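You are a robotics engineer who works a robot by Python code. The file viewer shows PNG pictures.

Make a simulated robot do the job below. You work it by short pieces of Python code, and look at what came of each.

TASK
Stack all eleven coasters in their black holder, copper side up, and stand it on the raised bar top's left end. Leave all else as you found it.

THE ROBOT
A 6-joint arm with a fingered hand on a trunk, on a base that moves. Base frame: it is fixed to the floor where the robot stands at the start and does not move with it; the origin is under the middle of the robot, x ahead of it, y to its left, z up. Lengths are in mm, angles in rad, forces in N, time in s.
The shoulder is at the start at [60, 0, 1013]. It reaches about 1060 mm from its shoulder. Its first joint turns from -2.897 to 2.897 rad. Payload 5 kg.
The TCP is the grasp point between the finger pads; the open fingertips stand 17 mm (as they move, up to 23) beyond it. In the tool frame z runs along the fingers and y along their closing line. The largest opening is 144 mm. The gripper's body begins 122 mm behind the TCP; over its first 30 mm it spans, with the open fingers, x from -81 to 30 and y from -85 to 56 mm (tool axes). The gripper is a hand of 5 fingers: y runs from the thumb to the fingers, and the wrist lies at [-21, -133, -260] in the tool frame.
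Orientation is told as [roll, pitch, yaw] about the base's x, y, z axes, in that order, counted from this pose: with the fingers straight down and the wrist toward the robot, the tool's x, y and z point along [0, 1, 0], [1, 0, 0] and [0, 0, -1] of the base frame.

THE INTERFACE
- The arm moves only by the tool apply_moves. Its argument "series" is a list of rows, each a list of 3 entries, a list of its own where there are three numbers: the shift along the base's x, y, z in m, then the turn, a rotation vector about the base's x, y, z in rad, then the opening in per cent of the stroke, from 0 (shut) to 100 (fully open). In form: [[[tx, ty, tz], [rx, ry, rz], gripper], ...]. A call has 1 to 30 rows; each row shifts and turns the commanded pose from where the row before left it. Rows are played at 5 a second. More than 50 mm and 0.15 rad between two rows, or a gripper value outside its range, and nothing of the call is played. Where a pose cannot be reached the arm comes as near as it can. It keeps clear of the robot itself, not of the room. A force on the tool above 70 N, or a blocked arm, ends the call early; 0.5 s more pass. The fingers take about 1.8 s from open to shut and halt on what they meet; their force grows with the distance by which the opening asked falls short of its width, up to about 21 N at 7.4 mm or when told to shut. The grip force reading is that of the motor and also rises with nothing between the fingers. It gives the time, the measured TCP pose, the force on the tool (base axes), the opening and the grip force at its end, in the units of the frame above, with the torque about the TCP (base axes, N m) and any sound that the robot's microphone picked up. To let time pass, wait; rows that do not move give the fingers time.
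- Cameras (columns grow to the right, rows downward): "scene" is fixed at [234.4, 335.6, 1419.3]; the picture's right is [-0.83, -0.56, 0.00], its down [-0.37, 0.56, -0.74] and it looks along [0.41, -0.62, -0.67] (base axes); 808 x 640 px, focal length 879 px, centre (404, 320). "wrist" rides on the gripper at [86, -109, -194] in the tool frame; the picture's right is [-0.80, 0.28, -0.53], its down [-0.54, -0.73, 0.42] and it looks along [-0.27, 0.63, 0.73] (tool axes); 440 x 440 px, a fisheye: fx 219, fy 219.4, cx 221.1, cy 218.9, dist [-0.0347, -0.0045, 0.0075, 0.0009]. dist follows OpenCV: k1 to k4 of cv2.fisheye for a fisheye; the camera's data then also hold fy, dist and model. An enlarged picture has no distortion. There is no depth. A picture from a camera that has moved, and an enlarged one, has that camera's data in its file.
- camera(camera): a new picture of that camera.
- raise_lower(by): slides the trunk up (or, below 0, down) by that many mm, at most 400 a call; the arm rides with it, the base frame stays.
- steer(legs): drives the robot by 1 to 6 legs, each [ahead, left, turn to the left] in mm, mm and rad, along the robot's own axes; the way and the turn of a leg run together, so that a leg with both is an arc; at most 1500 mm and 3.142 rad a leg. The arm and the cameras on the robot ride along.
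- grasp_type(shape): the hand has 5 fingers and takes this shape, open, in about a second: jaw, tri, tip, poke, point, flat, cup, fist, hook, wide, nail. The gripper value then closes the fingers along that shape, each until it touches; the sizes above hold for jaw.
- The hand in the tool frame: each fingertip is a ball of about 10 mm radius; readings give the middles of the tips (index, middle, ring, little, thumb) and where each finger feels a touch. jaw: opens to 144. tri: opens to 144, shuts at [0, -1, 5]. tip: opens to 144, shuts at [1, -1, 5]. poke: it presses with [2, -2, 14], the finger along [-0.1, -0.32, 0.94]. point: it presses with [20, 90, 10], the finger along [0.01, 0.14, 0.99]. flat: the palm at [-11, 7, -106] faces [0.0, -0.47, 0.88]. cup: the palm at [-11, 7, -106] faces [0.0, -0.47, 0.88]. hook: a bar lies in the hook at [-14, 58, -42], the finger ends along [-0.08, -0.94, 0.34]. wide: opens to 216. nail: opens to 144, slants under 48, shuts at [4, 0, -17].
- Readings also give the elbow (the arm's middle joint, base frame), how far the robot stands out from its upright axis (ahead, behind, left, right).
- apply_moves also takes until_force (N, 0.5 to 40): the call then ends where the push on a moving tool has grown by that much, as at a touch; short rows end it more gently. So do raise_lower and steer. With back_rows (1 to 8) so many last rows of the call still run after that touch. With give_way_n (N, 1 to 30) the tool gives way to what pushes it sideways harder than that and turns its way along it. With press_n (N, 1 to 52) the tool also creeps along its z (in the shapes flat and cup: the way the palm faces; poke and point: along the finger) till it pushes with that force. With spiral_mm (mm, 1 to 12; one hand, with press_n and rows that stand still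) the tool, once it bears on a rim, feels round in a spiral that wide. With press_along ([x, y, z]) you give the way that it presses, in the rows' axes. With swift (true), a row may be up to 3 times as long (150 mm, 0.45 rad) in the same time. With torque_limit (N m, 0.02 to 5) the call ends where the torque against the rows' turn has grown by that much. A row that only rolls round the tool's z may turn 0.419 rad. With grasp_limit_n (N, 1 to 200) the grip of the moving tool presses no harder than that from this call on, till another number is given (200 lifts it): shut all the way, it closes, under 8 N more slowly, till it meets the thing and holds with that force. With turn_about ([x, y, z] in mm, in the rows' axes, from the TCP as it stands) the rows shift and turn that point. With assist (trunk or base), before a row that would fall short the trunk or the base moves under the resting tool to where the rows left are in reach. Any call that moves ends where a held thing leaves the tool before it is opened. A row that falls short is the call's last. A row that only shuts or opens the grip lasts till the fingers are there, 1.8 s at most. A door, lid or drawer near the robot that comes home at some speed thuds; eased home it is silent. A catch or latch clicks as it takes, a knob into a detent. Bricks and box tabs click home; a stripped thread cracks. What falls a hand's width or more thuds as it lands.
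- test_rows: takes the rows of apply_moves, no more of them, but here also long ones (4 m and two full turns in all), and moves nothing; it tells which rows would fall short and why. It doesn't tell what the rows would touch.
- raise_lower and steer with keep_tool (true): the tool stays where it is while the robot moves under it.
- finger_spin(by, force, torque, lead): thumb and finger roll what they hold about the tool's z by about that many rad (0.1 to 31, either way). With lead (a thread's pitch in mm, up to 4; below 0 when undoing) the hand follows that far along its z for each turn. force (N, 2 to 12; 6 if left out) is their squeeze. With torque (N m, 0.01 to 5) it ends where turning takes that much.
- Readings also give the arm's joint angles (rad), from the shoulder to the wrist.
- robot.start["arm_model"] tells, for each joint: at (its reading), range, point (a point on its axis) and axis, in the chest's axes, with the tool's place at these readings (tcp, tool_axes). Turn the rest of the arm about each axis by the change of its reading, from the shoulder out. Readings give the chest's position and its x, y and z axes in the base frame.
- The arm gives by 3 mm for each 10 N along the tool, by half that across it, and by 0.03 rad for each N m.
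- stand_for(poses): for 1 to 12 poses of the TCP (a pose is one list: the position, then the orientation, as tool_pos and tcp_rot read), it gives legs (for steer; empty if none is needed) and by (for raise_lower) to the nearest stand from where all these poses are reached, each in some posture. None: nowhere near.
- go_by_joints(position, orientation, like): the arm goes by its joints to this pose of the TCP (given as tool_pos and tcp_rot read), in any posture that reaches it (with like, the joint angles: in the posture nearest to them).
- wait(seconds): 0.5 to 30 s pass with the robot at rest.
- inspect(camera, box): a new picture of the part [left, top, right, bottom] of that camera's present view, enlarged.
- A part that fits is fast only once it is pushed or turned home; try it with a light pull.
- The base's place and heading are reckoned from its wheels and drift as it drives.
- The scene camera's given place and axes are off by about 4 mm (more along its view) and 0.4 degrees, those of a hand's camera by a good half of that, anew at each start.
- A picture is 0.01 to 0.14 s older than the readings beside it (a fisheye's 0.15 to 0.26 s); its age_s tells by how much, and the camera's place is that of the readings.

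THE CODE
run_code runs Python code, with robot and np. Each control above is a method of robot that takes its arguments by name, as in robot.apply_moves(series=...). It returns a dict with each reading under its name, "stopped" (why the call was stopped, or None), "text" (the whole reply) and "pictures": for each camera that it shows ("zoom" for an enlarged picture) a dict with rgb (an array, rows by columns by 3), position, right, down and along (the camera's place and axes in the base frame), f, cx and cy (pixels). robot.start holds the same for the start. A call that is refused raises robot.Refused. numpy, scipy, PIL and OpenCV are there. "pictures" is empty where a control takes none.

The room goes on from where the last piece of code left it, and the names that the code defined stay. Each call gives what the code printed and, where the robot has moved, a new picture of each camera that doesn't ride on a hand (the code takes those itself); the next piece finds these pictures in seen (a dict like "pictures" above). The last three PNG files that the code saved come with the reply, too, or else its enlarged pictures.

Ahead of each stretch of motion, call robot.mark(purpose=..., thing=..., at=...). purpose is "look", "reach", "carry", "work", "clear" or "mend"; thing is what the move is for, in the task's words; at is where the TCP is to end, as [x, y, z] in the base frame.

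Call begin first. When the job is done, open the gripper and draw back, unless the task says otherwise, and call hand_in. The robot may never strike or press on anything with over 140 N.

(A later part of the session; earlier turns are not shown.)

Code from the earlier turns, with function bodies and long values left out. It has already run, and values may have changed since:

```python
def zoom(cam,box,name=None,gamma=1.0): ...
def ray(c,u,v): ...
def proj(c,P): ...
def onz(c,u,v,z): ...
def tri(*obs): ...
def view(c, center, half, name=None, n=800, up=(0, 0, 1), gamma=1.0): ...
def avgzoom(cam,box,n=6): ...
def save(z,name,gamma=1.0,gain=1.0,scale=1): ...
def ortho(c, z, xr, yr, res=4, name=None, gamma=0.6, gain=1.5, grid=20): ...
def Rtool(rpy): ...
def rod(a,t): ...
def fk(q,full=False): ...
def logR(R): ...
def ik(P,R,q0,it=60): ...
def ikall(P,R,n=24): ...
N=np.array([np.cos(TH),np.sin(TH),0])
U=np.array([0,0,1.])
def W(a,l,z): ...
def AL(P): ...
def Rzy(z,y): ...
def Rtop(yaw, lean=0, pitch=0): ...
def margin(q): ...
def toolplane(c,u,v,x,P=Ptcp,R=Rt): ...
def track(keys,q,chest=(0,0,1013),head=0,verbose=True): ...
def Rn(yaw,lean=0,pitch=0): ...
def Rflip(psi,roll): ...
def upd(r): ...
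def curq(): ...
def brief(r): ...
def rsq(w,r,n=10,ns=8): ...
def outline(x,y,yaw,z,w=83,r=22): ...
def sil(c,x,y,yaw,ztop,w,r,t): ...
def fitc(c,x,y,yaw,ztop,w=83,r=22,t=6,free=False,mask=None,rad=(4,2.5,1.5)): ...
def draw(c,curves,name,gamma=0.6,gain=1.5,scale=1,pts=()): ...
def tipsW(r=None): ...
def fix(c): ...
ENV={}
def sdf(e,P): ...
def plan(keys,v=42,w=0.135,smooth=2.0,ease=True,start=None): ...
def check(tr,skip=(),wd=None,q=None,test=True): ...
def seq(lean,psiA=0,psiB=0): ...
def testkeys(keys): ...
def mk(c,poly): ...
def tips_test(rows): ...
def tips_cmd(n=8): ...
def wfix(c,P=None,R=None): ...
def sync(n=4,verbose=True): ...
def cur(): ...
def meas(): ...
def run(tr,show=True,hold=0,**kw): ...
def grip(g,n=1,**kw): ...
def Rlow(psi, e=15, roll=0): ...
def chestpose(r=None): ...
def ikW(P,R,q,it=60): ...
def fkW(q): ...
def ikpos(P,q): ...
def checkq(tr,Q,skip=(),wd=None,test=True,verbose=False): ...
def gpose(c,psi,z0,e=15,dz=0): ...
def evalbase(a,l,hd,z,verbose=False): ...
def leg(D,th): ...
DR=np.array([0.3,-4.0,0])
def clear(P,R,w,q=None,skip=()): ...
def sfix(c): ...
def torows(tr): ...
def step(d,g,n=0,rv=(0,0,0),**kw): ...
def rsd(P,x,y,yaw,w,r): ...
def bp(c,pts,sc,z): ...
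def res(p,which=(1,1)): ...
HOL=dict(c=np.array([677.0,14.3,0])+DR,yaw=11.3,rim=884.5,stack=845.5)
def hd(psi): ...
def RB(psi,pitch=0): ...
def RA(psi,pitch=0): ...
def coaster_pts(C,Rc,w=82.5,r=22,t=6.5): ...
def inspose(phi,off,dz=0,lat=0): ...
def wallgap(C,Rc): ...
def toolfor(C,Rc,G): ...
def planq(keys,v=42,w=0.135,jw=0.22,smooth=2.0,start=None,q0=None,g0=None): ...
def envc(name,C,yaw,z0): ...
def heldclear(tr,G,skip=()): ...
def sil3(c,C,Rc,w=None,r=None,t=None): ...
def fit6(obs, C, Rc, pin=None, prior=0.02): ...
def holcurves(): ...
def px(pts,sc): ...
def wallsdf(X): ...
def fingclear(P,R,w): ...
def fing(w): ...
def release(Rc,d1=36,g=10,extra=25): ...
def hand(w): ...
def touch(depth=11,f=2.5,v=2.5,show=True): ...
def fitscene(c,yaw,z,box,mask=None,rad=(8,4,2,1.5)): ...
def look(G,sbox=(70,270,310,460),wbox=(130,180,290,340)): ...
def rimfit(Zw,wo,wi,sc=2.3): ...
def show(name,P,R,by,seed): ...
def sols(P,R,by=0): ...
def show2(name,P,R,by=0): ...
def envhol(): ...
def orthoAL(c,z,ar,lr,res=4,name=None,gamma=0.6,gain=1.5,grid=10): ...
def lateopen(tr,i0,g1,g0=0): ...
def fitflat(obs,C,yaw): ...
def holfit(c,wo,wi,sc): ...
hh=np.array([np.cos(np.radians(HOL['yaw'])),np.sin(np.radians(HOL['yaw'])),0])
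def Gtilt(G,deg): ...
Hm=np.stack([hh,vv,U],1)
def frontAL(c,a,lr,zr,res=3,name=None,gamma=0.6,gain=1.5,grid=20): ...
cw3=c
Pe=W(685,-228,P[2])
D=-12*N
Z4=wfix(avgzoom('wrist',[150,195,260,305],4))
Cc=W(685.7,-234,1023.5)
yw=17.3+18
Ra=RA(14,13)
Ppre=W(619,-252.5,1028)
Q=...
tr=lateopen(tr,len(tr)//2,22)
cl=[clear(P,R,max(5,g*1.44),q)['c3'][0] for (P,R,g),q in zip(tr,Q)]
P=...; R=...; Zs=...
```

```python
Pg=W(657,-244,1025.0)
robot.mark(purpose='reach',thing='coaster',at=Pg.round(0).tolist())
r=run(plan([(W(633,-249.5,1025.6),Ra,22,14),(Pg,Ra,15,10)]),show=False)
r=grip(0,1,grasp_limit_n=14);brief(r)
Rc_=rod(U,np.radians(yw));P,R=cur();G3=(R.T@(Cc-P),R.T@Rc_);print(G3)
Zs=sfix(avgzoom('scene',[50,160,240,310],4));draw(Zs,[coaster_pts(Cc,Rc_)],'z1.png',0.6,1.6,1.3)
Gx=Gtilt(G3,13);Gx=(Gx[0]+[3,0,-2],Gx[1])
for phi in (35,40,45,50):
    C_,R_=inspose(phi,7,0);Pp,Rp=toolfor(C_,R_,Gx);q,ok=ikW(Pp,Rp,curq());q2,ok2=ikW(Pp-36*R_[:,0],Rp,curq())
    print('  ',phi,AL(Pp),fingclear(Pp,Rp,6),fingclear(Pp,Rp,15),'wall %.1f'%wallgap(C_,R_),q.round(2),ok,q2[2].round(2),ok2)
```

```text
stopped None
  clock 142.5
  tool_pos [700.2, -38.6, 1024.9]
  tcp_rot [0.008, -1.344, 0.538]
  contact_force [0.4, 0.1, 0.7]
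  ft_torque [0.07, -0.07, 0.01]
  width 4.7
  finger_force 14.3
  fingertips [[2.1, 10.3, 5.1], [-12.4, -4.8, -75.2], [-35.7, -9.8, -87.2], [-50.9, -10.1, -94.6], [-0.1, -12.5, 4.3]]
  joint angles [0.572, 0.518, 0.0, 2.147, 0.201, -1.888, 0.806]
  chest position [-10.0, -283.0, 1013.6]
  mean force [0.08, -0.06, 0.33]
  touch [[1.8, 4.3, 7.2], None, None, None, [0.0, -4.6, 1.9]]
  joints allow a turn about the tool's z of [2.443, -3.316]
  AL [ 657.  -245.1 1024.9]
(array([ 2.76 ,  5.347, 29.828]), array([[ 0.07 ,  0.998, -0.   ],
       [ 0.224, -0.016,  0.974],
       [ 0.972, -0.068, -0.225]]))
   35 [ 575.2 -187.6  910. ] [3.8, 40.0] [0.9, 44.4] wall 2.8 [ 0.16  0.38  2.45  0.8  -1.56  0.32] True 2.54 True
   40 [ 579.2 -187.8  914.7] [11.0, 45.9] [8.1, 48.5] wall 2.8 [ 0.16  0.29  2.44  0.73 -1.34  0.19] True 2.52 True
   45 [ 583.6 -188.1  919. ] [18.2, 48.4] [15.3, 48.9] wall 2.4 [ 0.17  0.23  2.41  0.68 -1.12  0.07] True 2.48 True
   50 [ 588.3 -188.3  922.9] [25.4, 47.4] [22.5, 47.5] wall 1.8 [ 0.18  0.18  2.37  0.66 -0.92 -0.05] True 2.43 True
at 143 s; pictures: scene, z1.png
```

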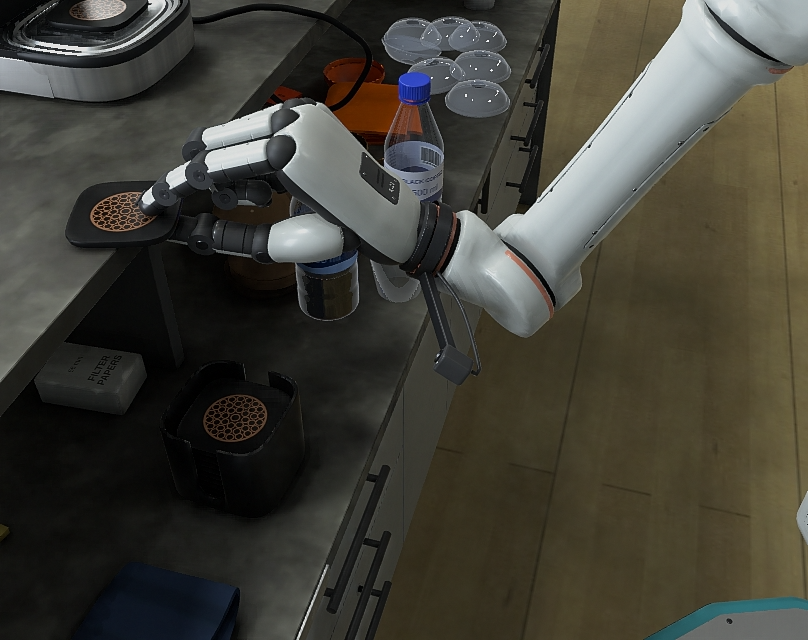

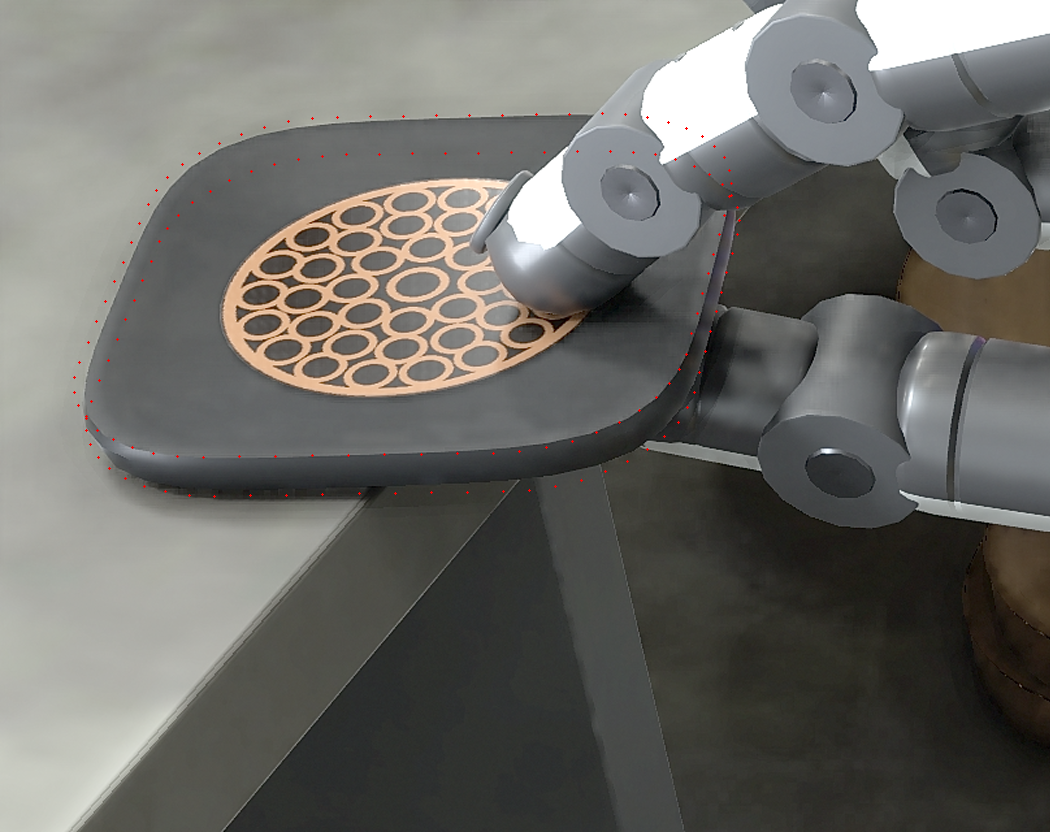

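```python
P,R=cur();G=Gx
C_,R_=inspose(39,8,0);Pi,Ri=toolfor(C_,R_,G);Pp=Pi+U*31
tr,Q=planq([dict(P=P+U*22-5*N,R=R,v=11),dict(P=Pp,R=Ri,v=26,via=[(0.25,W(612,-236,1054)),(0.5,W(578,-217,1030)),(0.75,W(572,-196,984))])],g0=0)
checkq(tr,Q,skip=('c3',))
for dg in (0,13,19): heldclear(tr[3:],Gtilt(G3,dg),skip=('c3',))
robot.mark(purpose='carry',thing='coaster',at=Pi.round(0).tolist())
r=run(tr,hold=2)
Zs,Zw=look(G,(140,310,340,470),(130,190,280,340))
```

```text
rows 11 rot 0.58 max step 26 mm 0.087 rad q_end [ 0.16  0.21  2.45  0.72 -1.28  0.15] margin 0.07 min|q6| 1.28
 clear {'bar': (0.8, 'ttip', 0), 'holder': (35.3, 'ttip', 11)}
 test: every row is in reach
 held {'bar': (11.7, 3), 'holder': (23.8, 8)}
 held {'bar': (0.5, 2), 'holder': (11.5, 8)}
 held {'bar': (-2.5, 0), 'holder': (6.3, 8)}
  stopped None
  clock 145.5
  tool_pos [606.1, -7.0, 945.9]
  tcp_rot [-0.074, -0.889, 0.245]
  contact_force [-0.2, 0.0, -0.1]
  ft_torque [-0.02, -0.02, 0.02]
  width 4.4
  finger_force 14.4
  fingertips [[2.8, 10.7, 5.8], [-11.9, -4.2, -83.2], [-35.5, -6.8, -93.0], [-51.6, -8.3, -99.8], [0.0, -10.7, 3.8]]
  joint angles [0.152, 0.204, 0.0, 2.454, 0.733, -1.274, 0.136]
  chest position [-10.4, -282.7, 1013.6]
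  mean force [0.09, -0.04, -0.56]
  touch [[2.5, 3.9, 6.3], None, None, None, [0.6, -3.2, 3.5]]
  joints allow a turn about the tool's z of [2.443, -2.967]
  AL [ 576.6 -186.9  945.9]
  meas-cmd [-1.   0.5  1.1] [-0.003  0.    -0.005]
at 146 s; pictures: scene, z1.png, z2.png
```

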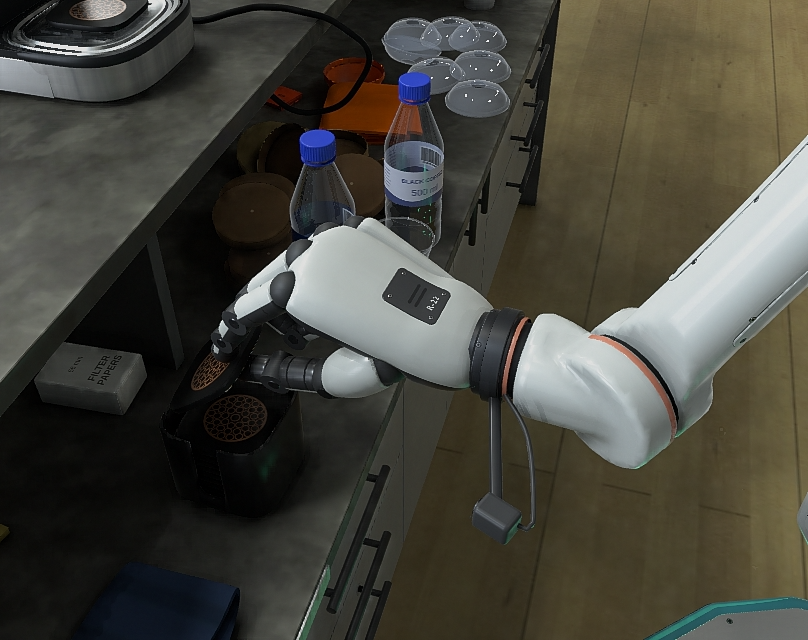

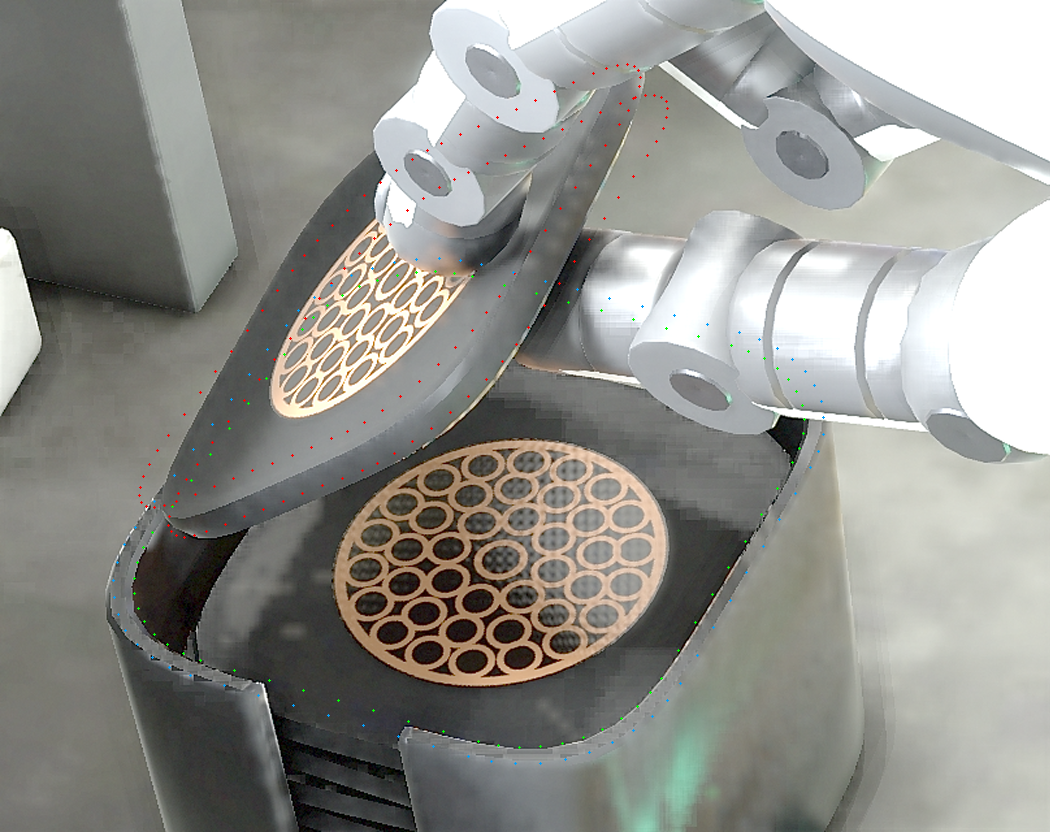

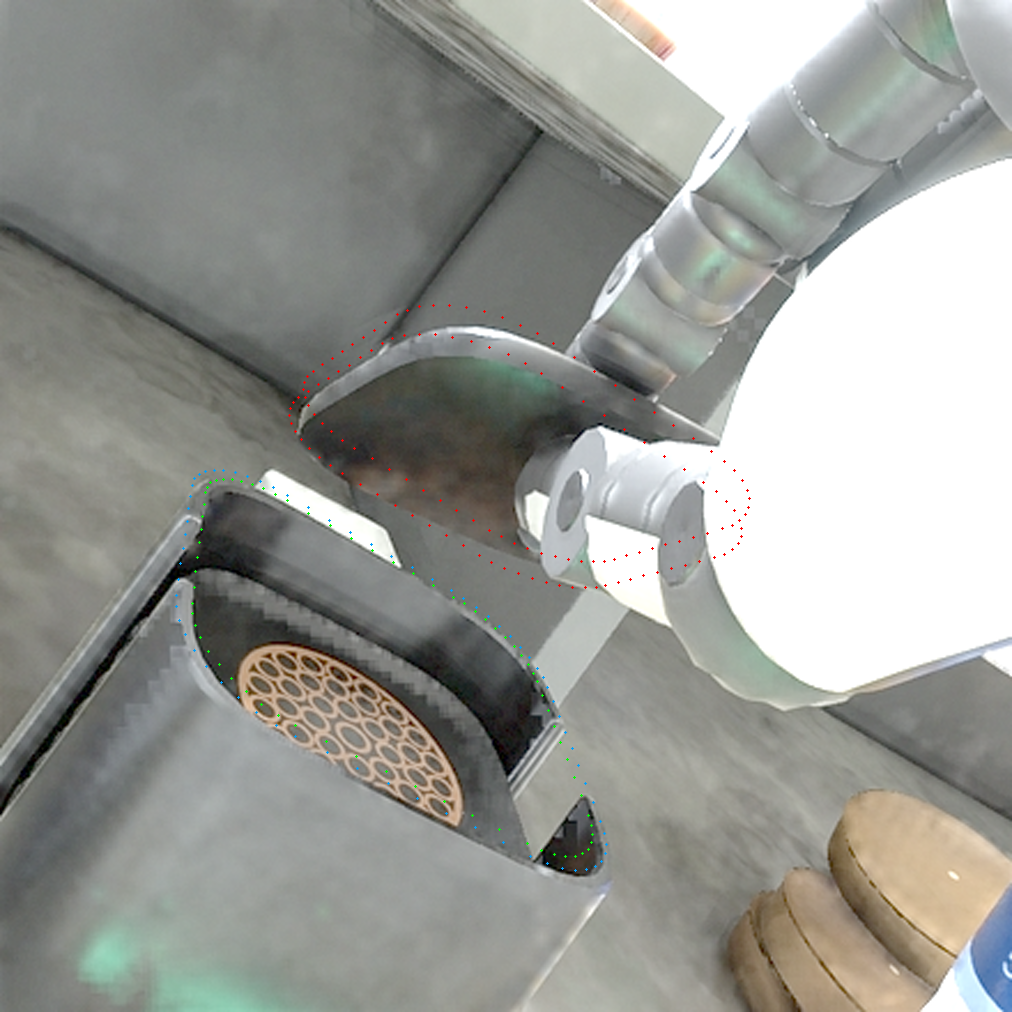

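```python
wo=[(190,497),(205,480),(235,481),(300,511),(400,566),(470,610),(520,657),(555,710),(596,805),(608,860),(600,880),(560,877),(480,846),(380,799),(290,754),(230,718),(190,670),(177,600)]
wi=[(204,515),(212,490),(240,490),(300,520),(400,576),(470,620),(515,662),(546,708),(590,815),(599,858),(590,873),(560,869),(480,838),(380,790),(290,746),(235,708),(203,665),(193,600)]
Zw2,shift=rimfit(Zw,wo,wi)
ow=px([(299,425),(305,405),(340,377),(390,345),(440,328),(490,328),(540,342),(600,372),(660,402),(715,436),(308,450),(345,477),(400,503),(470,535),(530,559)],2.3)
os_=px([(163,505),(175,460),(210,392),(260,304),(305,228),(340,185),(372,155),(645,78),(635,120),(610,172),(580,235),(520,345),(470,408),(420,447),(340,487),(270,519),(215,538),(180,531)],1.3)
P,R=cur()
Cn,Rn_,s=fit6([(Zw2,ow),(Zs,os_)],P+R@G[0],R@G[1]);print(s.x.round(3),s.fun.round(1))
G=(R.T@(Cn-P),R.T@Rn_);print(G)
print('rel holder',((Cn-HOL['c'])@Hm).round(1),(Hm.T@Rn_).round(3))
cv=[coaster_pts(Cn,Rn_)]+holcurves();draw(Zs,cv,'z1.png',0.5,2.6,1.3);draw(Zw2,cv,'z2.png',0.5,2.6,2.3)
for phi in (36,39,42):
    Cf,Rcf=inspose(phi,6.5,0,0);Pf,Rf=toolfor(Cf,Rcf,G)
    print(phi,AL(Pf),fingclear(Pf,Rf,6),fingclear(Pf,Rf,15),wallgap(Cf,Rcf),ikW(Pf-36*Rcf[:,0],Rf,curq()))
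```

```text
camera shift [4.5 1.2 0.4] res 0.44
[-0.268 -1.051  2.847 -0.116  0.012  0.028] [-0.7 -0.4 -0.3  0.2 -0.2  0.1 -0.3 -0.4  0.2 -0.4 -0.9 -0.6 -0.5 -0.5
 -0.5  0.5 -0.2 -0.1 -0.3 -0.4 -0.4 -0.5 -0.8 -0.3 -0.2 -0.  -0.2  0.2
 -0.1  0.   0.2  0.1  1.5 -0.1  0.   0. ]
(array([ 4.656,  1.438, 26.721]), array([[ 0.097,  0.989,  0.116],
       [-0.014, -0.115,  0.993],
       [ 0.995, -0.098,  0.002]]))
rel holder [  5.5  -1.  928.9] [[ 0.768 -0.095  0.633]
 [ 0.027  0.993  0.115]
 [-0.64  -0.071  0.765]]
36 [ 576.8 -185.8  907.7] [2.1, 39.7] [-0.6, 44.0] 2.6793958600988432 (array([ 0.058,  0.279,  2.51 ,  0.987, -1.532,  0.308]), True)
39 [ 579.1 -185.9  910.5] [6.3, 43.1] [3.7, 45.8] 2.4094174581759447 (array([ 0.065,  0.224,  2.499,  0.951, -1.395,  0.211]), True)
42 [ 581.4 -186.   913.2] [10.7, 45.2] [8.1, 47.1] 2.1506510586673073 (array([ 0.073,  0.176,  2.482,  0.927, -1.263,  0.116]), True)
at 146 s; pictures: z1.png, z2.png
```

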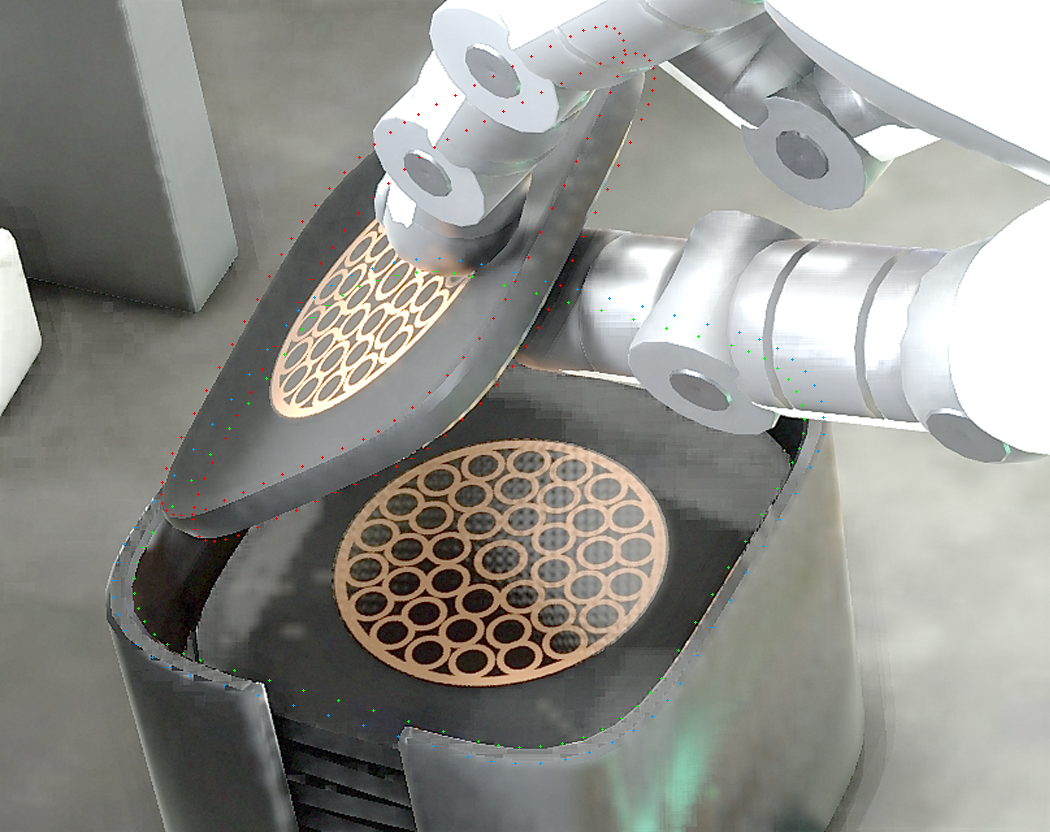

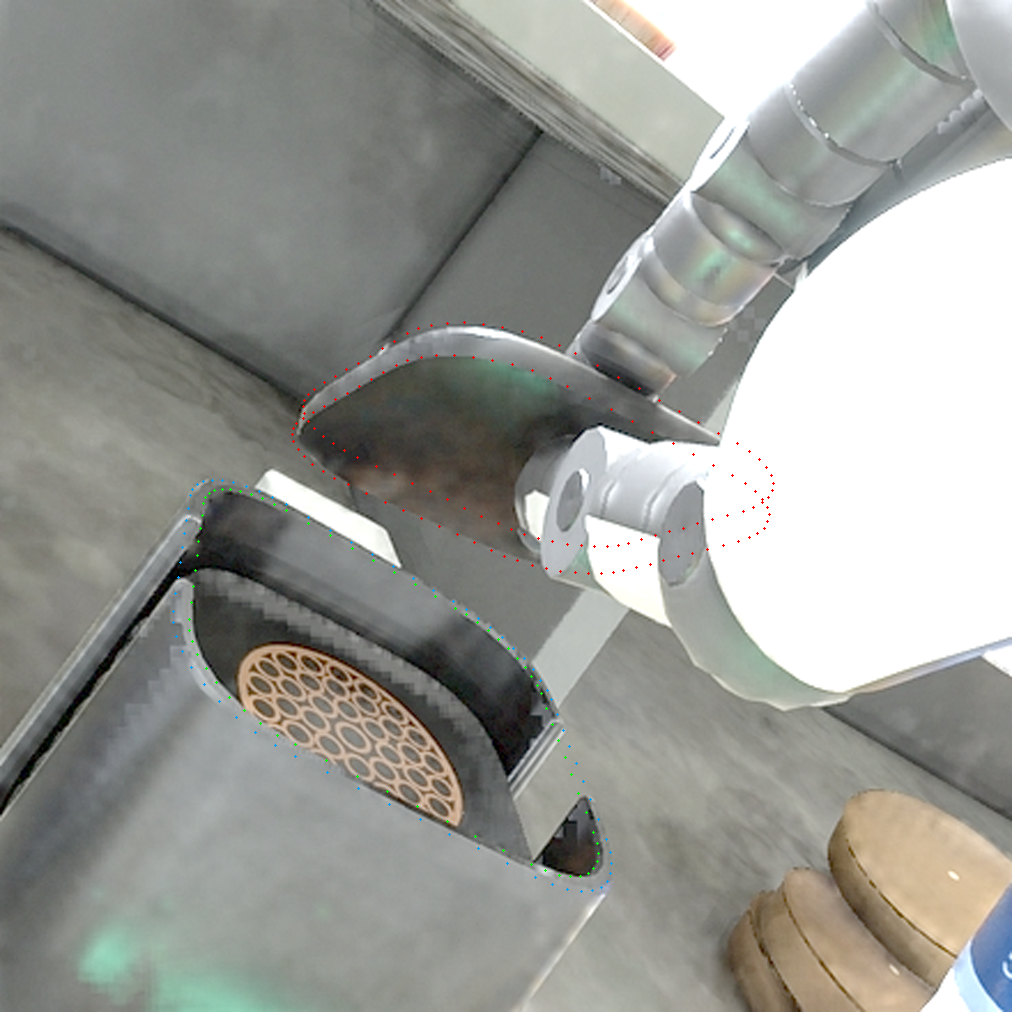

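```python
Cf,Rcf=inspose(40,7,0,0);Pf,Rf=toolfor(Cf,Rcf,G)
Pm=Pf+U*14
robot.mark(purpose='carry',thing='coaster',at=Pf.round(0).tolist())
tr=plan([(Pf+U*24,Rf,0,8),(Pm,Rf,0,5)],w=0.06)
print([round(float(wallgap(P+R@G[0],R@G[1])),1) for P,R,g in tr])
r=run(tr,hold=2)
Zs,Zw=look(G,(140,330,320,480),(130,200,270,340))
```

```text
[99.0, 99.0, 99.0, 99.0, 99.0, 7.0, 7.0]
  stopped None
  clock 147.2
  tool_pos [607.8, -3.9, 925.9]
  tcp_rot [0.03, -0.876, 0.073]
  contact_force [-0.7, -0.2, -0.3]
  ft_torque [-0.01, 0.04, 0.02]
  width 4.4
  finger_force 13.8
  fingertips [[2.8, 10.7, 5.8], [-11.9, -4.2, -83.2], [-35.5, -6.8, -93.0], [-51.6, -8.3, -99.8], [0.0, -10.7, 3.8]]
  joint angles [0.084, 0.274, 0.0, 2.423, 0.922, -1.34, 0.173]
  chest position [-10.4, -282.7, 1013.6]
  mean force [-0.25, -0.07, -0.34]
  touch [[1.8, 4.5, 6.0], None, None, None, [1.3, -3.0, 4.2]]
  joints allow a turn about the tool's z of [2.269, -2.967]
  AL [ 579.1 -184.5  925.9]
  meas-cmd [-0.6  1.3  0.5] [-0.007  0.002 -0.002]
at 147 s; pictures: scene, z1.png, z2.png
```

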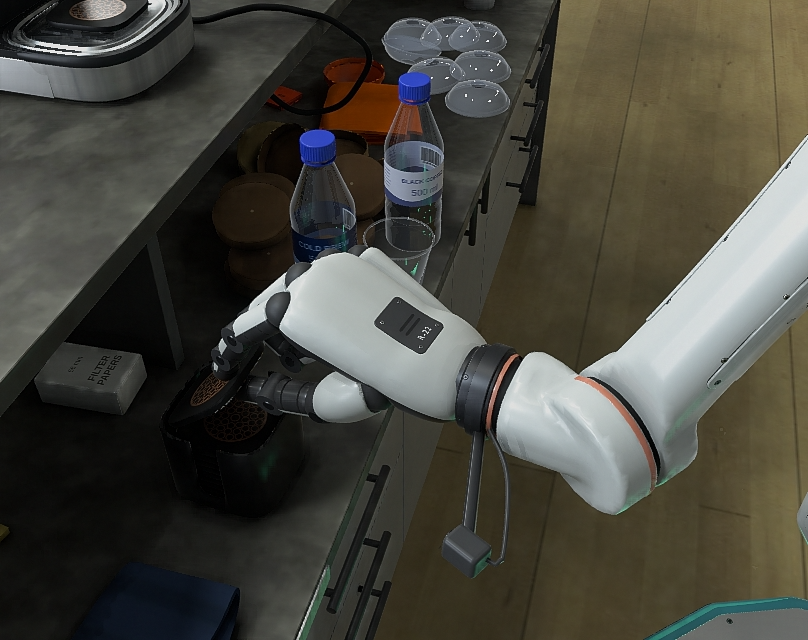

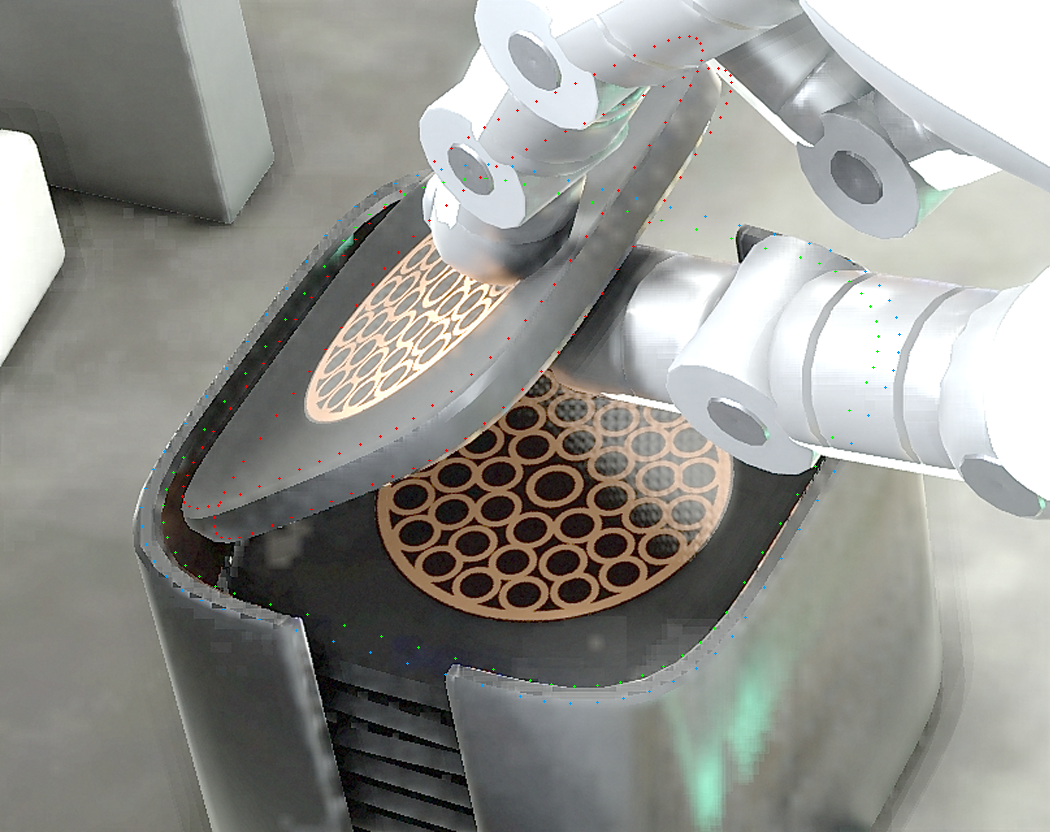

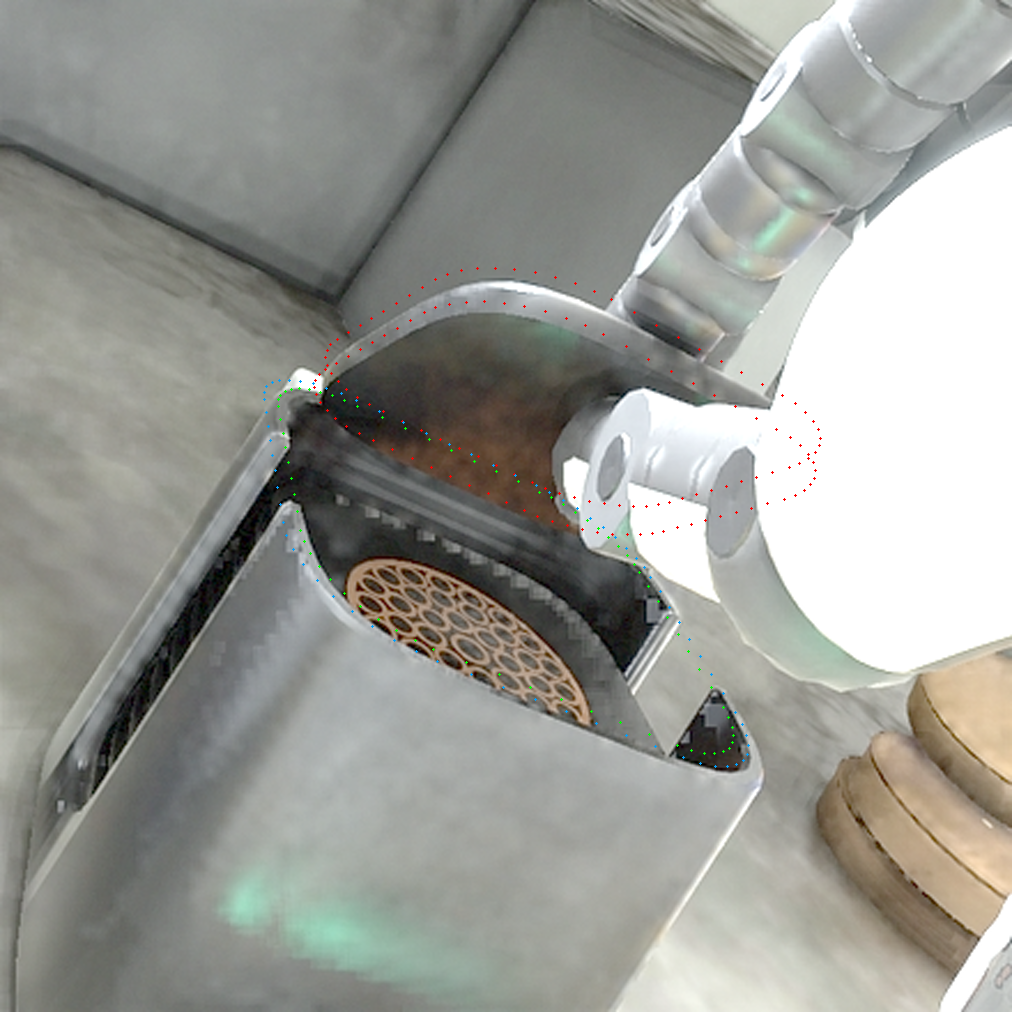

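```python
r=run(plan([(Pf+U*0.3,Rf,0,4.5)]),until_force=3)
P,R=cur();print('left to go',(P-Pf).round(1))
if P[2]-Pf[2]<4:
    tr=release(Rcf)[:8]
    tr+=[(tr[-1][0]+U*s-hh*s*0.25,R,10) for s in (5,11)]
    print(robot.test_rows(series=torows(tr))['text'].split('\n')[0])
    robot.mark(purpose='clear',thing='coaster',at=tr[-1][0].round(0).tolist())
    r=run(tr,hold=1)
Zs=sfix(avgzoom('scene',[140,330,320,480],3)); save(Zs,'z1.png',0.5,2.4)
```

```text
stopped None
  clock 148.5
  tool_pos [606.4, -5.1, 911.9]
  tcp_rot [0.03, -0.876, 0.075]
  contact_force [0.2, -0.1, -0.2]
  ft_torque [0.01, -0.03, -0.02]
  width 5.2
  finger_force 13.9
  fingertips [[2.8, 10.7, 5.8], [-11.9, -4.2, -83.2], [-35.5, -6.8, -93.0], [-51.6, -8.3, -99.8], [1.7, -11.0, 3.3]]
  joint angles [0.086, 0.314, 0.0, 2.423, 0.925, -1.384, 0.213]
  chest position [-10.4, -282.6, 1013.6]
  touch [[2.3, 4.3, 5.9], None, None, None, [2.2, -2.3, 3.3]]
  joints allow a turn about the tool's z of [2.443, -2.967]
  AL [ 577.5 -185.2  911.9]
  meas-cmd [-2.   0.1  0.2] [-0.007  0.002  0.   ]
left to go [0.  0.  0.3]
every row is in reach
  stopped None
  clock 151.8
  tool_pos [579.3, -13.0, 946.0]
  tcp_rot [0.03, -0.876, 0.075]
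  contact_force [0.1, -0.6, 0.0]
  ft_torque [-0.01, 0.02, 0.01]
  width 14.3
  finger_force 0.0
  fingertips [[1.8, 18.1, 6.2], [-12.2, -5.8, -67.4], [-35.2, -10.4, -79.2], [-51.9, -12.7, -87.6], [0.5, -19.0, 3.7]]
  joint angles [0.058, 0.161, 0.0, 2.506, 0.948, -1.316, 0.136]
  chest position [-10.5, -282.7, 1013.6]
  joints allow a turn about the tool's z of [2.269, -2.967]
  AL [ 549.2 -184.7  946. ]
  meas-cmd [ 0.3 -0.4  0.1] [-0.007  0.002  0.   ]
at 152 s; pictures: scene, z1.png
```

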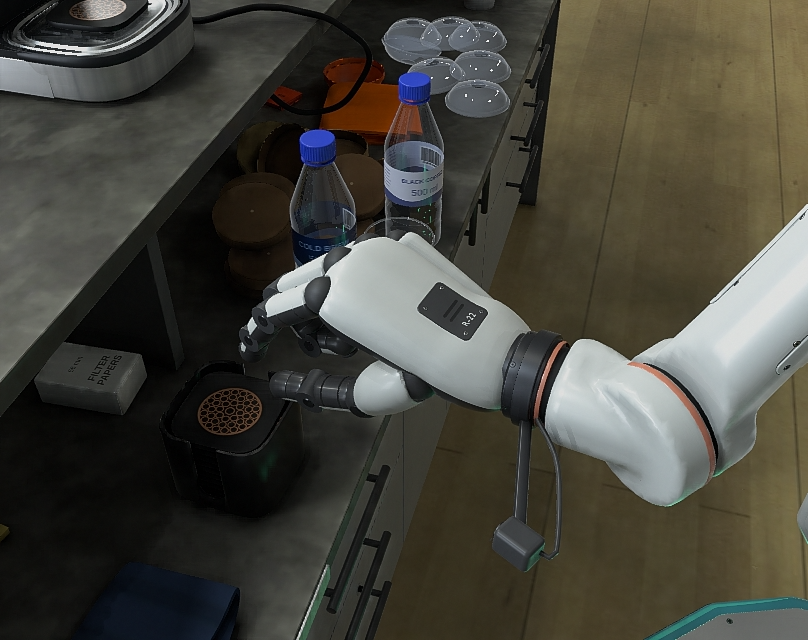

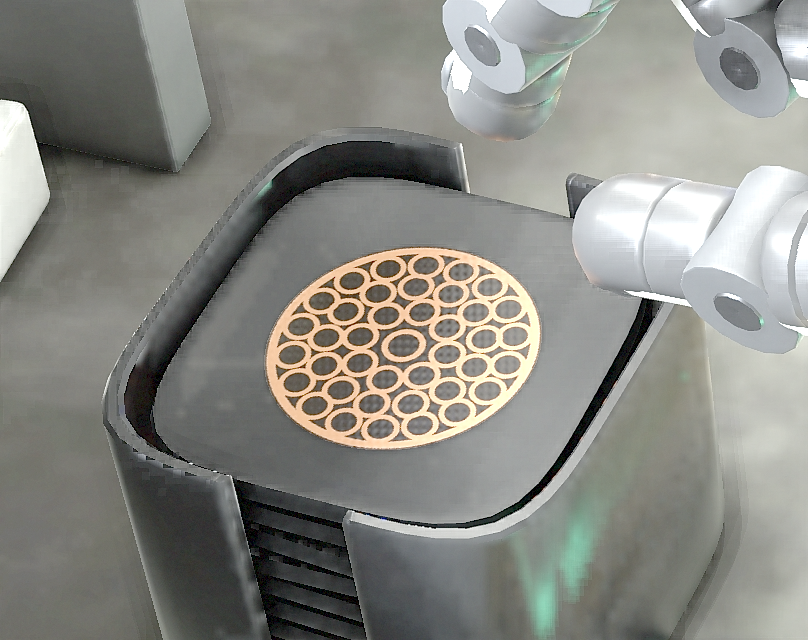

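```python
HOL['stack']+=6.7;del ENV['c3']
ENV['tray']=('box',(758,-555,1021),(1050,-372,1071.5))
C5=W(833,-474,1077.8);envc('c5',W(833,-468,0),19,1071.3)
for psi in (-20,-10,0):
    for e in (18,22,26):
        R_=Rlow(psi,e);P_=C5-(R_@np.array([0.9,0,4.2]))*[1,1,0]+U*13
        S=[q for q in sols(P_,R_) if q[4]<0]
        if not S: print(psi,e,'no');continue
        a=clear(P_,R_,3,S[0]);b=clear(P_+U*10,R_,3,S[0])
        print(psi,e,S[0].round(2),{k:d for k,d in sorted(a.items(),key=lambda a:a[1][0]) if d[0]<35},'hover',b['spout'],b['group'])
for psi in (-15,-8,0):
    for p in (16,20,24):
        R_=RA(psi,p);o=[]
        for a_,g in ((708,30),(745,20)):
            P_=W(a_,-468,1076);S=[q for q in sols(P_,R_) if q[4]<0];a=clear(P_,R_,g,S[0]);o.append({k:d for k,d in sorted(a.items(),key=lambda a:a[1][0]) if d[0]<35 and k not in('c5','tray')})
        print(psi,p,S[0].round(2),o)
```

```text
-20 18 [ 0.8   0.67  1.18 -1.41 -0.84  0.27] {'c5': (0.3, 'ttip'), 'tray': (6.6, 'ttip'), 'group': (25.3, 'lPIP'), 'spout': (25.3, 'lPIP'), 'wand': (30.7, 'mPIP'), 'pf': (30.9, 'palm')} hover (19.5, 'lPIP') (15.3, 'lPIP')
-20 22 [ 0.8   0.68  1.12 -1.55 -0.86  0.45] {'c5': (0.0, 'ttip'), 'tray': (6.3, 'ttip'), 'spout': (19.5, 'lPIP'), 'pf': (20.9, 'palm'), 'group': (22.1, 'lPIP'), 'wand': (30.1, 'mPIP')} hover (13.6, 'lPIP') (12.1, 'lPIP')
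-20 26 [ 0.8   0.71  1.03 -1.67 -0.89  0.64] {'c5': (-0.3, 'ttip'), 'tray': (6.0, 'ttip'), 'pf': (11.3, 'palm'), 'spout': (14.1, 'lPIP'), 'group': (18.7, 'knuck'), 'mhead': (28.6, 'palm'), 'wand': (29.6, 'mPIP')} hover (8.0, 'lPIP') (9.5, 'lPIP')
-10 18 [ 0.85  0.78  1.   -1.43 -1.11  0.41] {'c5': (0.3, 'ttip'), 'tray': (6.6, 'ttip'), 'pf': (22.7, 'palm'), 'group': (25.3, 'lPIP'), 'spout': (25.9, 'lPIP')} hover (20.3, 'lPIP') (15.4, 'lPIP')
-10 22 [ 0.85  0.8   0.92 -1.53 -1.14  0.57] {'c5': (0.0, 'ttip'), 'tray': (6.3, 'ttip'), 'pf': (15.8, 'palm'), 'spout': (19.9, 'lPIP'), 'group': (22.1, 'lPIP')} hover (14.2, 'lPIP') (12.1, 'lPIP')
-10 26 [ 0.85  0.84  0.82 -1.62 -1.18  0.74] {'c5': (-0.3, 'ttip'), 'tray': (6.0, 'ttip'), 'pf': (6.0, 'palm'), 'spout': (14.3, 'lPIP'), 'group': (19.2, 'knuck'), 'mhead': (30.4, 'palm')} hover (8.2, 'lPIP') (9.5, 'lPIP')
0 18 [ 0.89  0.96  0.69 -1.41 -1.4   0.61] {'c5': (0.3, 'ttip'), 'tray': (6.6, 'ttip'), 'pf': (11.5, 'palm'), 'group': (25.5, 'lPIP'), 'spout': (27.1, 'lPIP')} hover (21.7, 'lPIP') (15.7, 'lPIP')
0 22 [ 0.89  1.01  0.56 -1.48 -1.45  0.77] {'c5': (0.0, 'ttip'), 'pf': (3.0, 'palm'), 'tray': (6.3, 'ttip'), 'spout': (21.0, 'lPIP'), 'group': (22.1, 'lPIP')} hover (15.5, 'lPIP') (12.1, 'lPIP')
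0 26 [ 0.88  1.17  0.24 -1.54 -1.55  1.03] {'pf': (-3.2, 'palm'), 'c5': (-0.3, 'ttip'), 'tray': (6.0, 'ttip'), 'spout': (15.1, 'lPIP'), 'group': (19.5, 'lPIP'), 'mhead': (31.3, 'palm')} hover (9.3, 'lPIP') (9.5, 'lPIP')
-15 16 [ 0.7   0.56  1.83  0.34 -1.41  0.45] [{'bar': (12.9, 'tIP'), 'bottle1n': (33.7, 'tMCP')}, {'bar': (11.5, 'tMCP'), 'bottle1n': (18.8, 'wrist')}]
-15 20 [ 0.7   0.51  1.84  0.29 -1.28  0.41] [{'bar': (15.2, 'tIP')}, {'bar': (16.8, 'tMCP'), 'bottle1n': (30.6, 'wrist')}]
-15 24 [ 0.7   0.47  1.84  0.24 -1.15  0.37] [{'bar': (17.7, 'tIP')}, {'bar': (20.7, 'tIP')}]
-8 16 [ 0.76  0.58  1.8   0.15 -1.42  0.59] [{'bar': (12.9, 'tIP'), 'bottle1n': (34.4, 'tmeta')}, {'bar': (11.5, 'tMCP'), 'bottle1n': (29.2, 'wrist'), 'bottle2': (29.4, 'wrist')}]
-8 20 [ 0.76  0.53  1.81  0.09 -1.29  0.56] [{'bar': (15.2, 'tIP')}, {'bar': (16.9, 'tMCP')}]
-8 24 [ 0.76  0.49  1.82  0.02 -1.16  0.54] [{'bar': (17.7, 'tIP')}, {'bar': (20.7, 'tIP')}]
0 16 [ 0.83  0.61  1.74 -0.04 -1.45  0.76] [{'bar': (12.9, 'tIP'), 'bottle2': (18.6, 'wrist')}, {'bottle2': (7.3, 'wrist'), 'bar': (11.5, 'tMCP')}]
0 20 [ 0.83  0.57  1.75 -0.11 -1.33  0.74] [{'bar': (15.2, 'tIP'), 'bottle2': (30.2, 'wrist')}, {'bar': (17.0, 'tMCP'), 'bottle2': (20.4, 'wrist')}]
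0 24 [ 0.83  0.53  1.75 -0.2  -1.21  0.74] [{'bar': (17.7, 'tIP')}, {'bar': (20.7, 'tIP'), 'bottle2': (34.2, 'wrist')}]
at 152 s; pictures: none, as the robot has not moved
```

```python
Rl=Rlow(-17,19);tipm=Rl@np.array([0.9,0,4.2]);Pt=C5-tipm*[1,1,0]+U*22
dh=rod(U,np.radians(-17))@N
Ps=Pt-42*dh+U*3
tr,Q=planq([dict(P=Ps,R=Rl,g=0,seed=[0.8,0.55,1.3,-1.4,-0.85,0.3],via=[(0.25,W(570,-205,1035)),(0.45,W(610,-262,1098)),(0.7,W(690,-375,1118))])])
checkq(tr,Q,verbose=True)
ok=min(min(d[0] for k,d in clear(P,R,5,q).items() if k not in('c5','tray','holder')) for (P,R,g),q in zip(tr,Q))>25
if ok:
    robot.mark(purpose='reach',thing='coaster',at=(Pt-U*8).round(0).tolist())
    r=run(tr,hold=2)
    cw=wfix(robot.camera(camera='wrist')['pictures']['wrist']);
    cyl=lambda a,l,r_,z:np.array([W(a+r_*np.cos(t),l+r_*np.sin(t),z)+DR for t in np.linspace(0,6.28,30)])
    draw(cw,[coaster_pts(C5-U*3.25,rod(U,np.radians(19))),cyl(822,-455,9,1195),cyl(822,-455,33,1225),cyl(835,-372,9,1120)],'z1.png',0.7,1.4,2.4)
```

```text
0 [ 549.  -184.3  945.9] [ 0.06  0.17  2.5   0.94 -1.32  0.15] z [ 0.76 -0.14 -0.64] y [ 0.62 -0.15  0.77]
    1 [ 550.1 -184.9  954.4] [ 0.08  0.15  2.51  0.89 -1.31  0.15] z [ 0.77 -0.13 -0.63] y [ 0.61 -0.13  0.78]
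    2 [ 554.9 -188.2  978.5] [ 0.15  0.1   2.52  0.74 -1.28  0.16] z [ 0.8  -0.1  -0.59] y [ 0.59 -0.06  0.8 ]
    3 [ 562.7 -195.8 1010.2] [ 0.24  0.05  2.52  0.53 -1.25  0.17] z [ 0.83 -0.07 -0.55] y [0.55 0.04 0.83]
    4 [ 573.8 -208.2 1041.2] [ 0.34  0.01  2.48  0.32 -1.22  0.18] z [ 0.86 -0.06 -0.5 ] y [0.51 0.15 0.85]
    5 [ 587.1 -226.2 1068.8] [ 0.43 -0.    2.43  0.14 -1.18  0.19] z [ 0.88 -0.06 -0.47] y [0.47 0.25 0.85]
    6 [ 604.8 -251.8 1091.5] [ 0.52  0.01  2.35 -0.05 -1.15  0.2 ] z [ 0.9  -0.08 -0.44] y [0.43 0.36 0.83]
    7 [ 625.1 -282.3 1104.7] [ 0.61  0.05  2.26 -0.23 -1.12  0.21] z [ 0.9  -0.11 -0.42] y [0.42 0.46 0.78]
    8 [ 646.6 -314.9 1112. ] [ 0.68  0.1   2.15 -0.39 -1.1   0.22] z [ 0.9  -0.13 -0.41] y [0.41 0.56 0.72]
    9 [ 669.  -346.6 1116.5] [ 0.74  0.17  2.03 -0.55 -1.07  0.23] z [ 0.9  -0.16 -0.4 ] y [0.4  0.65 0.65]
    10 [ 691.3 -374.  1118.2] [ 0.78  0.23  1.91 -0.7  -1.04  0.24] z [ 0.9  -0.18 -0.39] y [0.39 0.73 0.56]
    11 [ 712.4 -396.4 1117.7] [ 0.8   0.3   1.78 -0.85 -1.02  0.25] z [ 0.9  -0.2  -0.38] y [0.37 0.8  0.46]
    12 [ 731.5 -414.9 1116. ] [ 0.82  0.36  1.67 -0.99 -1.    0.26] z [ 0.9  -0.22 -0.37] y [0.36 0.86 0.36]
    13 [ 751.1 -432.3 1113. ] [ 0.83  0.43  1.55 -1.13 -0.97  0.26] z [ 0.9  -0.24 -0.36] y [0.34 0.91 0.24]
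    14 [ 770.5 -447.4 1108.5] [ 0.83  0.49  1.43 -1.27 -0.95  0.27] z [ 0.9  -0.26 -0.34] y [0.31 0.94 0.12]
    15 [ 784.4 -457.4 1104.4] [ 0.83  0.54  1.35 -1.36 -0.93  0.28] z [ 0.9  -0.27 -0.33] y [0.3  0.95 0.03]
    16 [ 789.3 -460.6 1102.8] [ 0.82  0.56  1.32 -1.4  -0.93  0.28] z [ 0.9  -0.28 -0.33] y [0.29 0.96 0.  ]
rows 16 rot 1.68 max step 40 mm 0.128 rad q_end [ 0.82  0.56  1.32 -1.4  -0.93  0.28] margin 0.04 min|q6| 0.93
 clear {'c5': (12.4, 'ttip', 16), 'tray': (18.5, 'ttip', 16), 'holder': (33.2, 'ttip', 0), 'group': (37.2, 'lPIP', 16)}
 test: every row is in reach
  stopped None
  clock 156.7
  tool_pos [891.2, -204.4, 1101.8]
  tcp_rot [-1.241, -0.003, 1.576]
  contact_force [0.0, 0.0, -0.5]
  ft_torque [0.0, -0.05, 0.0]
  width 0.0
  finger_force 14.1
  fingertips [[2.8, 6.3, 6.3], [-12.2, -2.8, -83.3], [-34.7, -6.5, -93.1], [-51.9, -8.0, -99.6], [0.4, -7.7, 3.9]]
  joint angles [0.822, 0.546, 0.0, 1.337, -1.386, -0.929, 0.264]
  chest position [-7.8, -283.8, 1013.1]
  mean force [-0.13, 0.14, 0.01]
  joints allow a turn about the tool's z of [4.014, -1.396]
  AL [ 790.1 -460.2 1101.8]
  meas-cmd [ 0.6  0.7 -1. ] [ 0.003 -0.002 -0.   ]
at 157 s; pictures: scene, z1.png
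```

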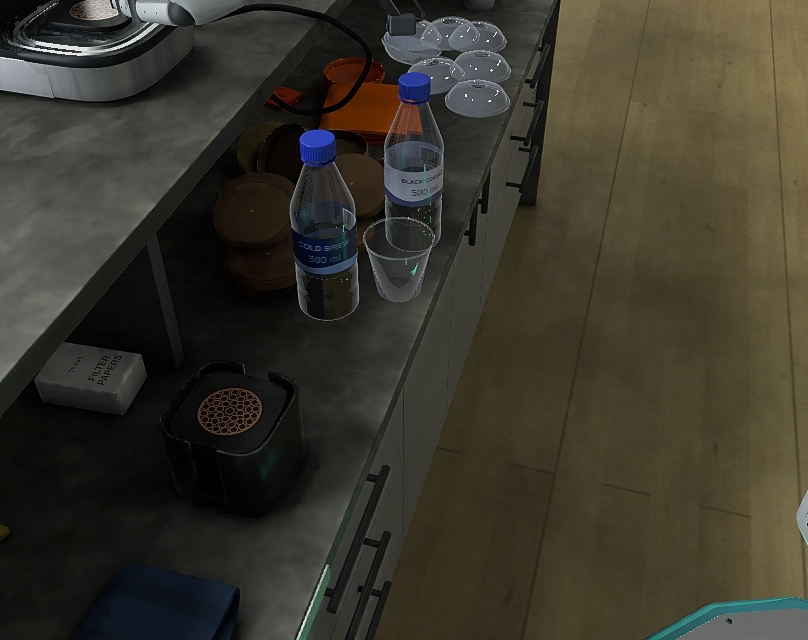

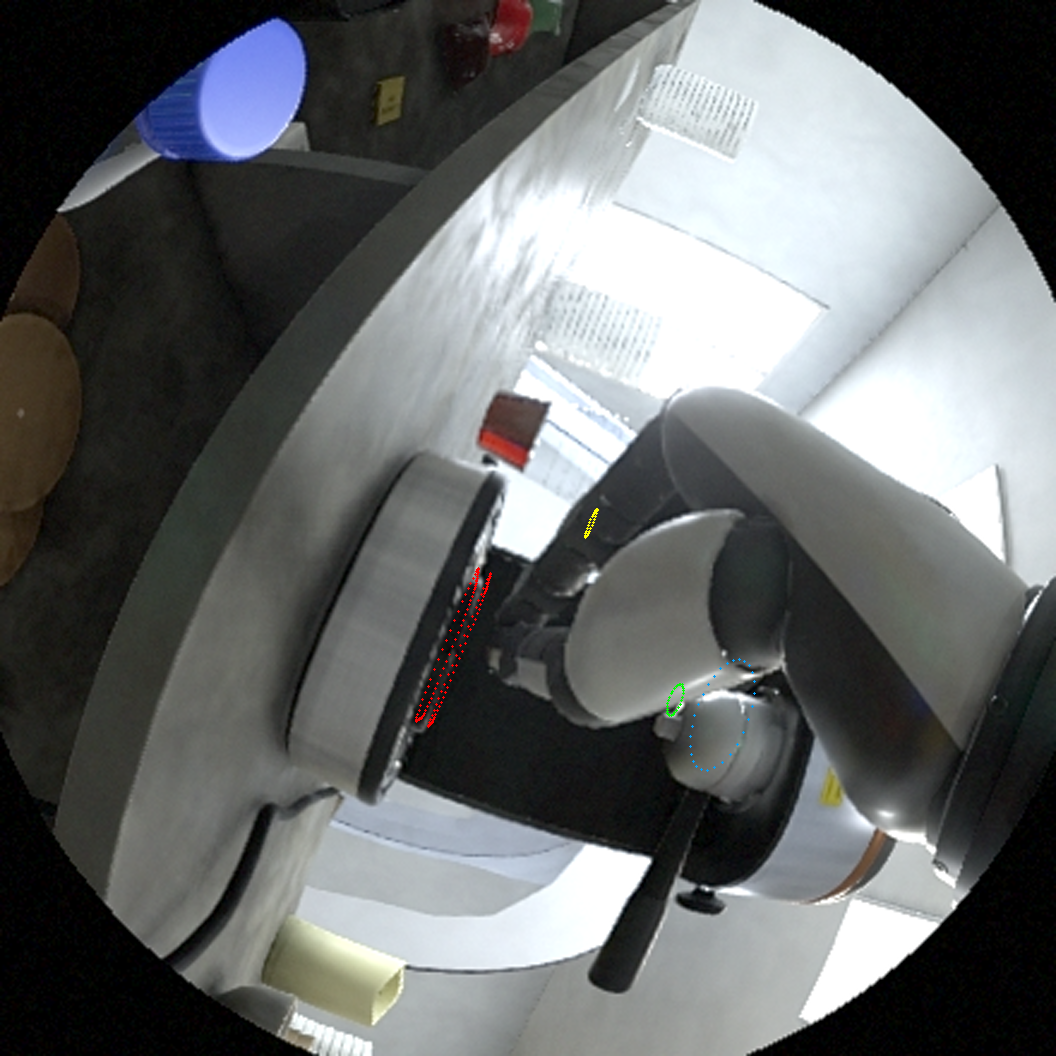

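```python
Z5w=wfix(avgzoom('wrist',[140,225,240,325],6))
print(AL(Z5w['position']))
frontAL(Z5w,833,(-540,-400),(1050,1120),8,'z1.png',0.5,2.2,grid=10)
Zsp=wfix(avgzoom('wrist',[255,265,345,355],6))
frontAL(Zsp,825,(-530,-410),(1170,1270),7,'z2.png',0.5,2.0,grid=10)
frontAL(cw3,825,(-530,-410),(1170,1270),7,'z3.png',0.5,2.0,grid=10)
```

```text
[ 555.3 -503.6 1084.4]
at 157 s; pictures: z1.png, z2.png, z3.png
```

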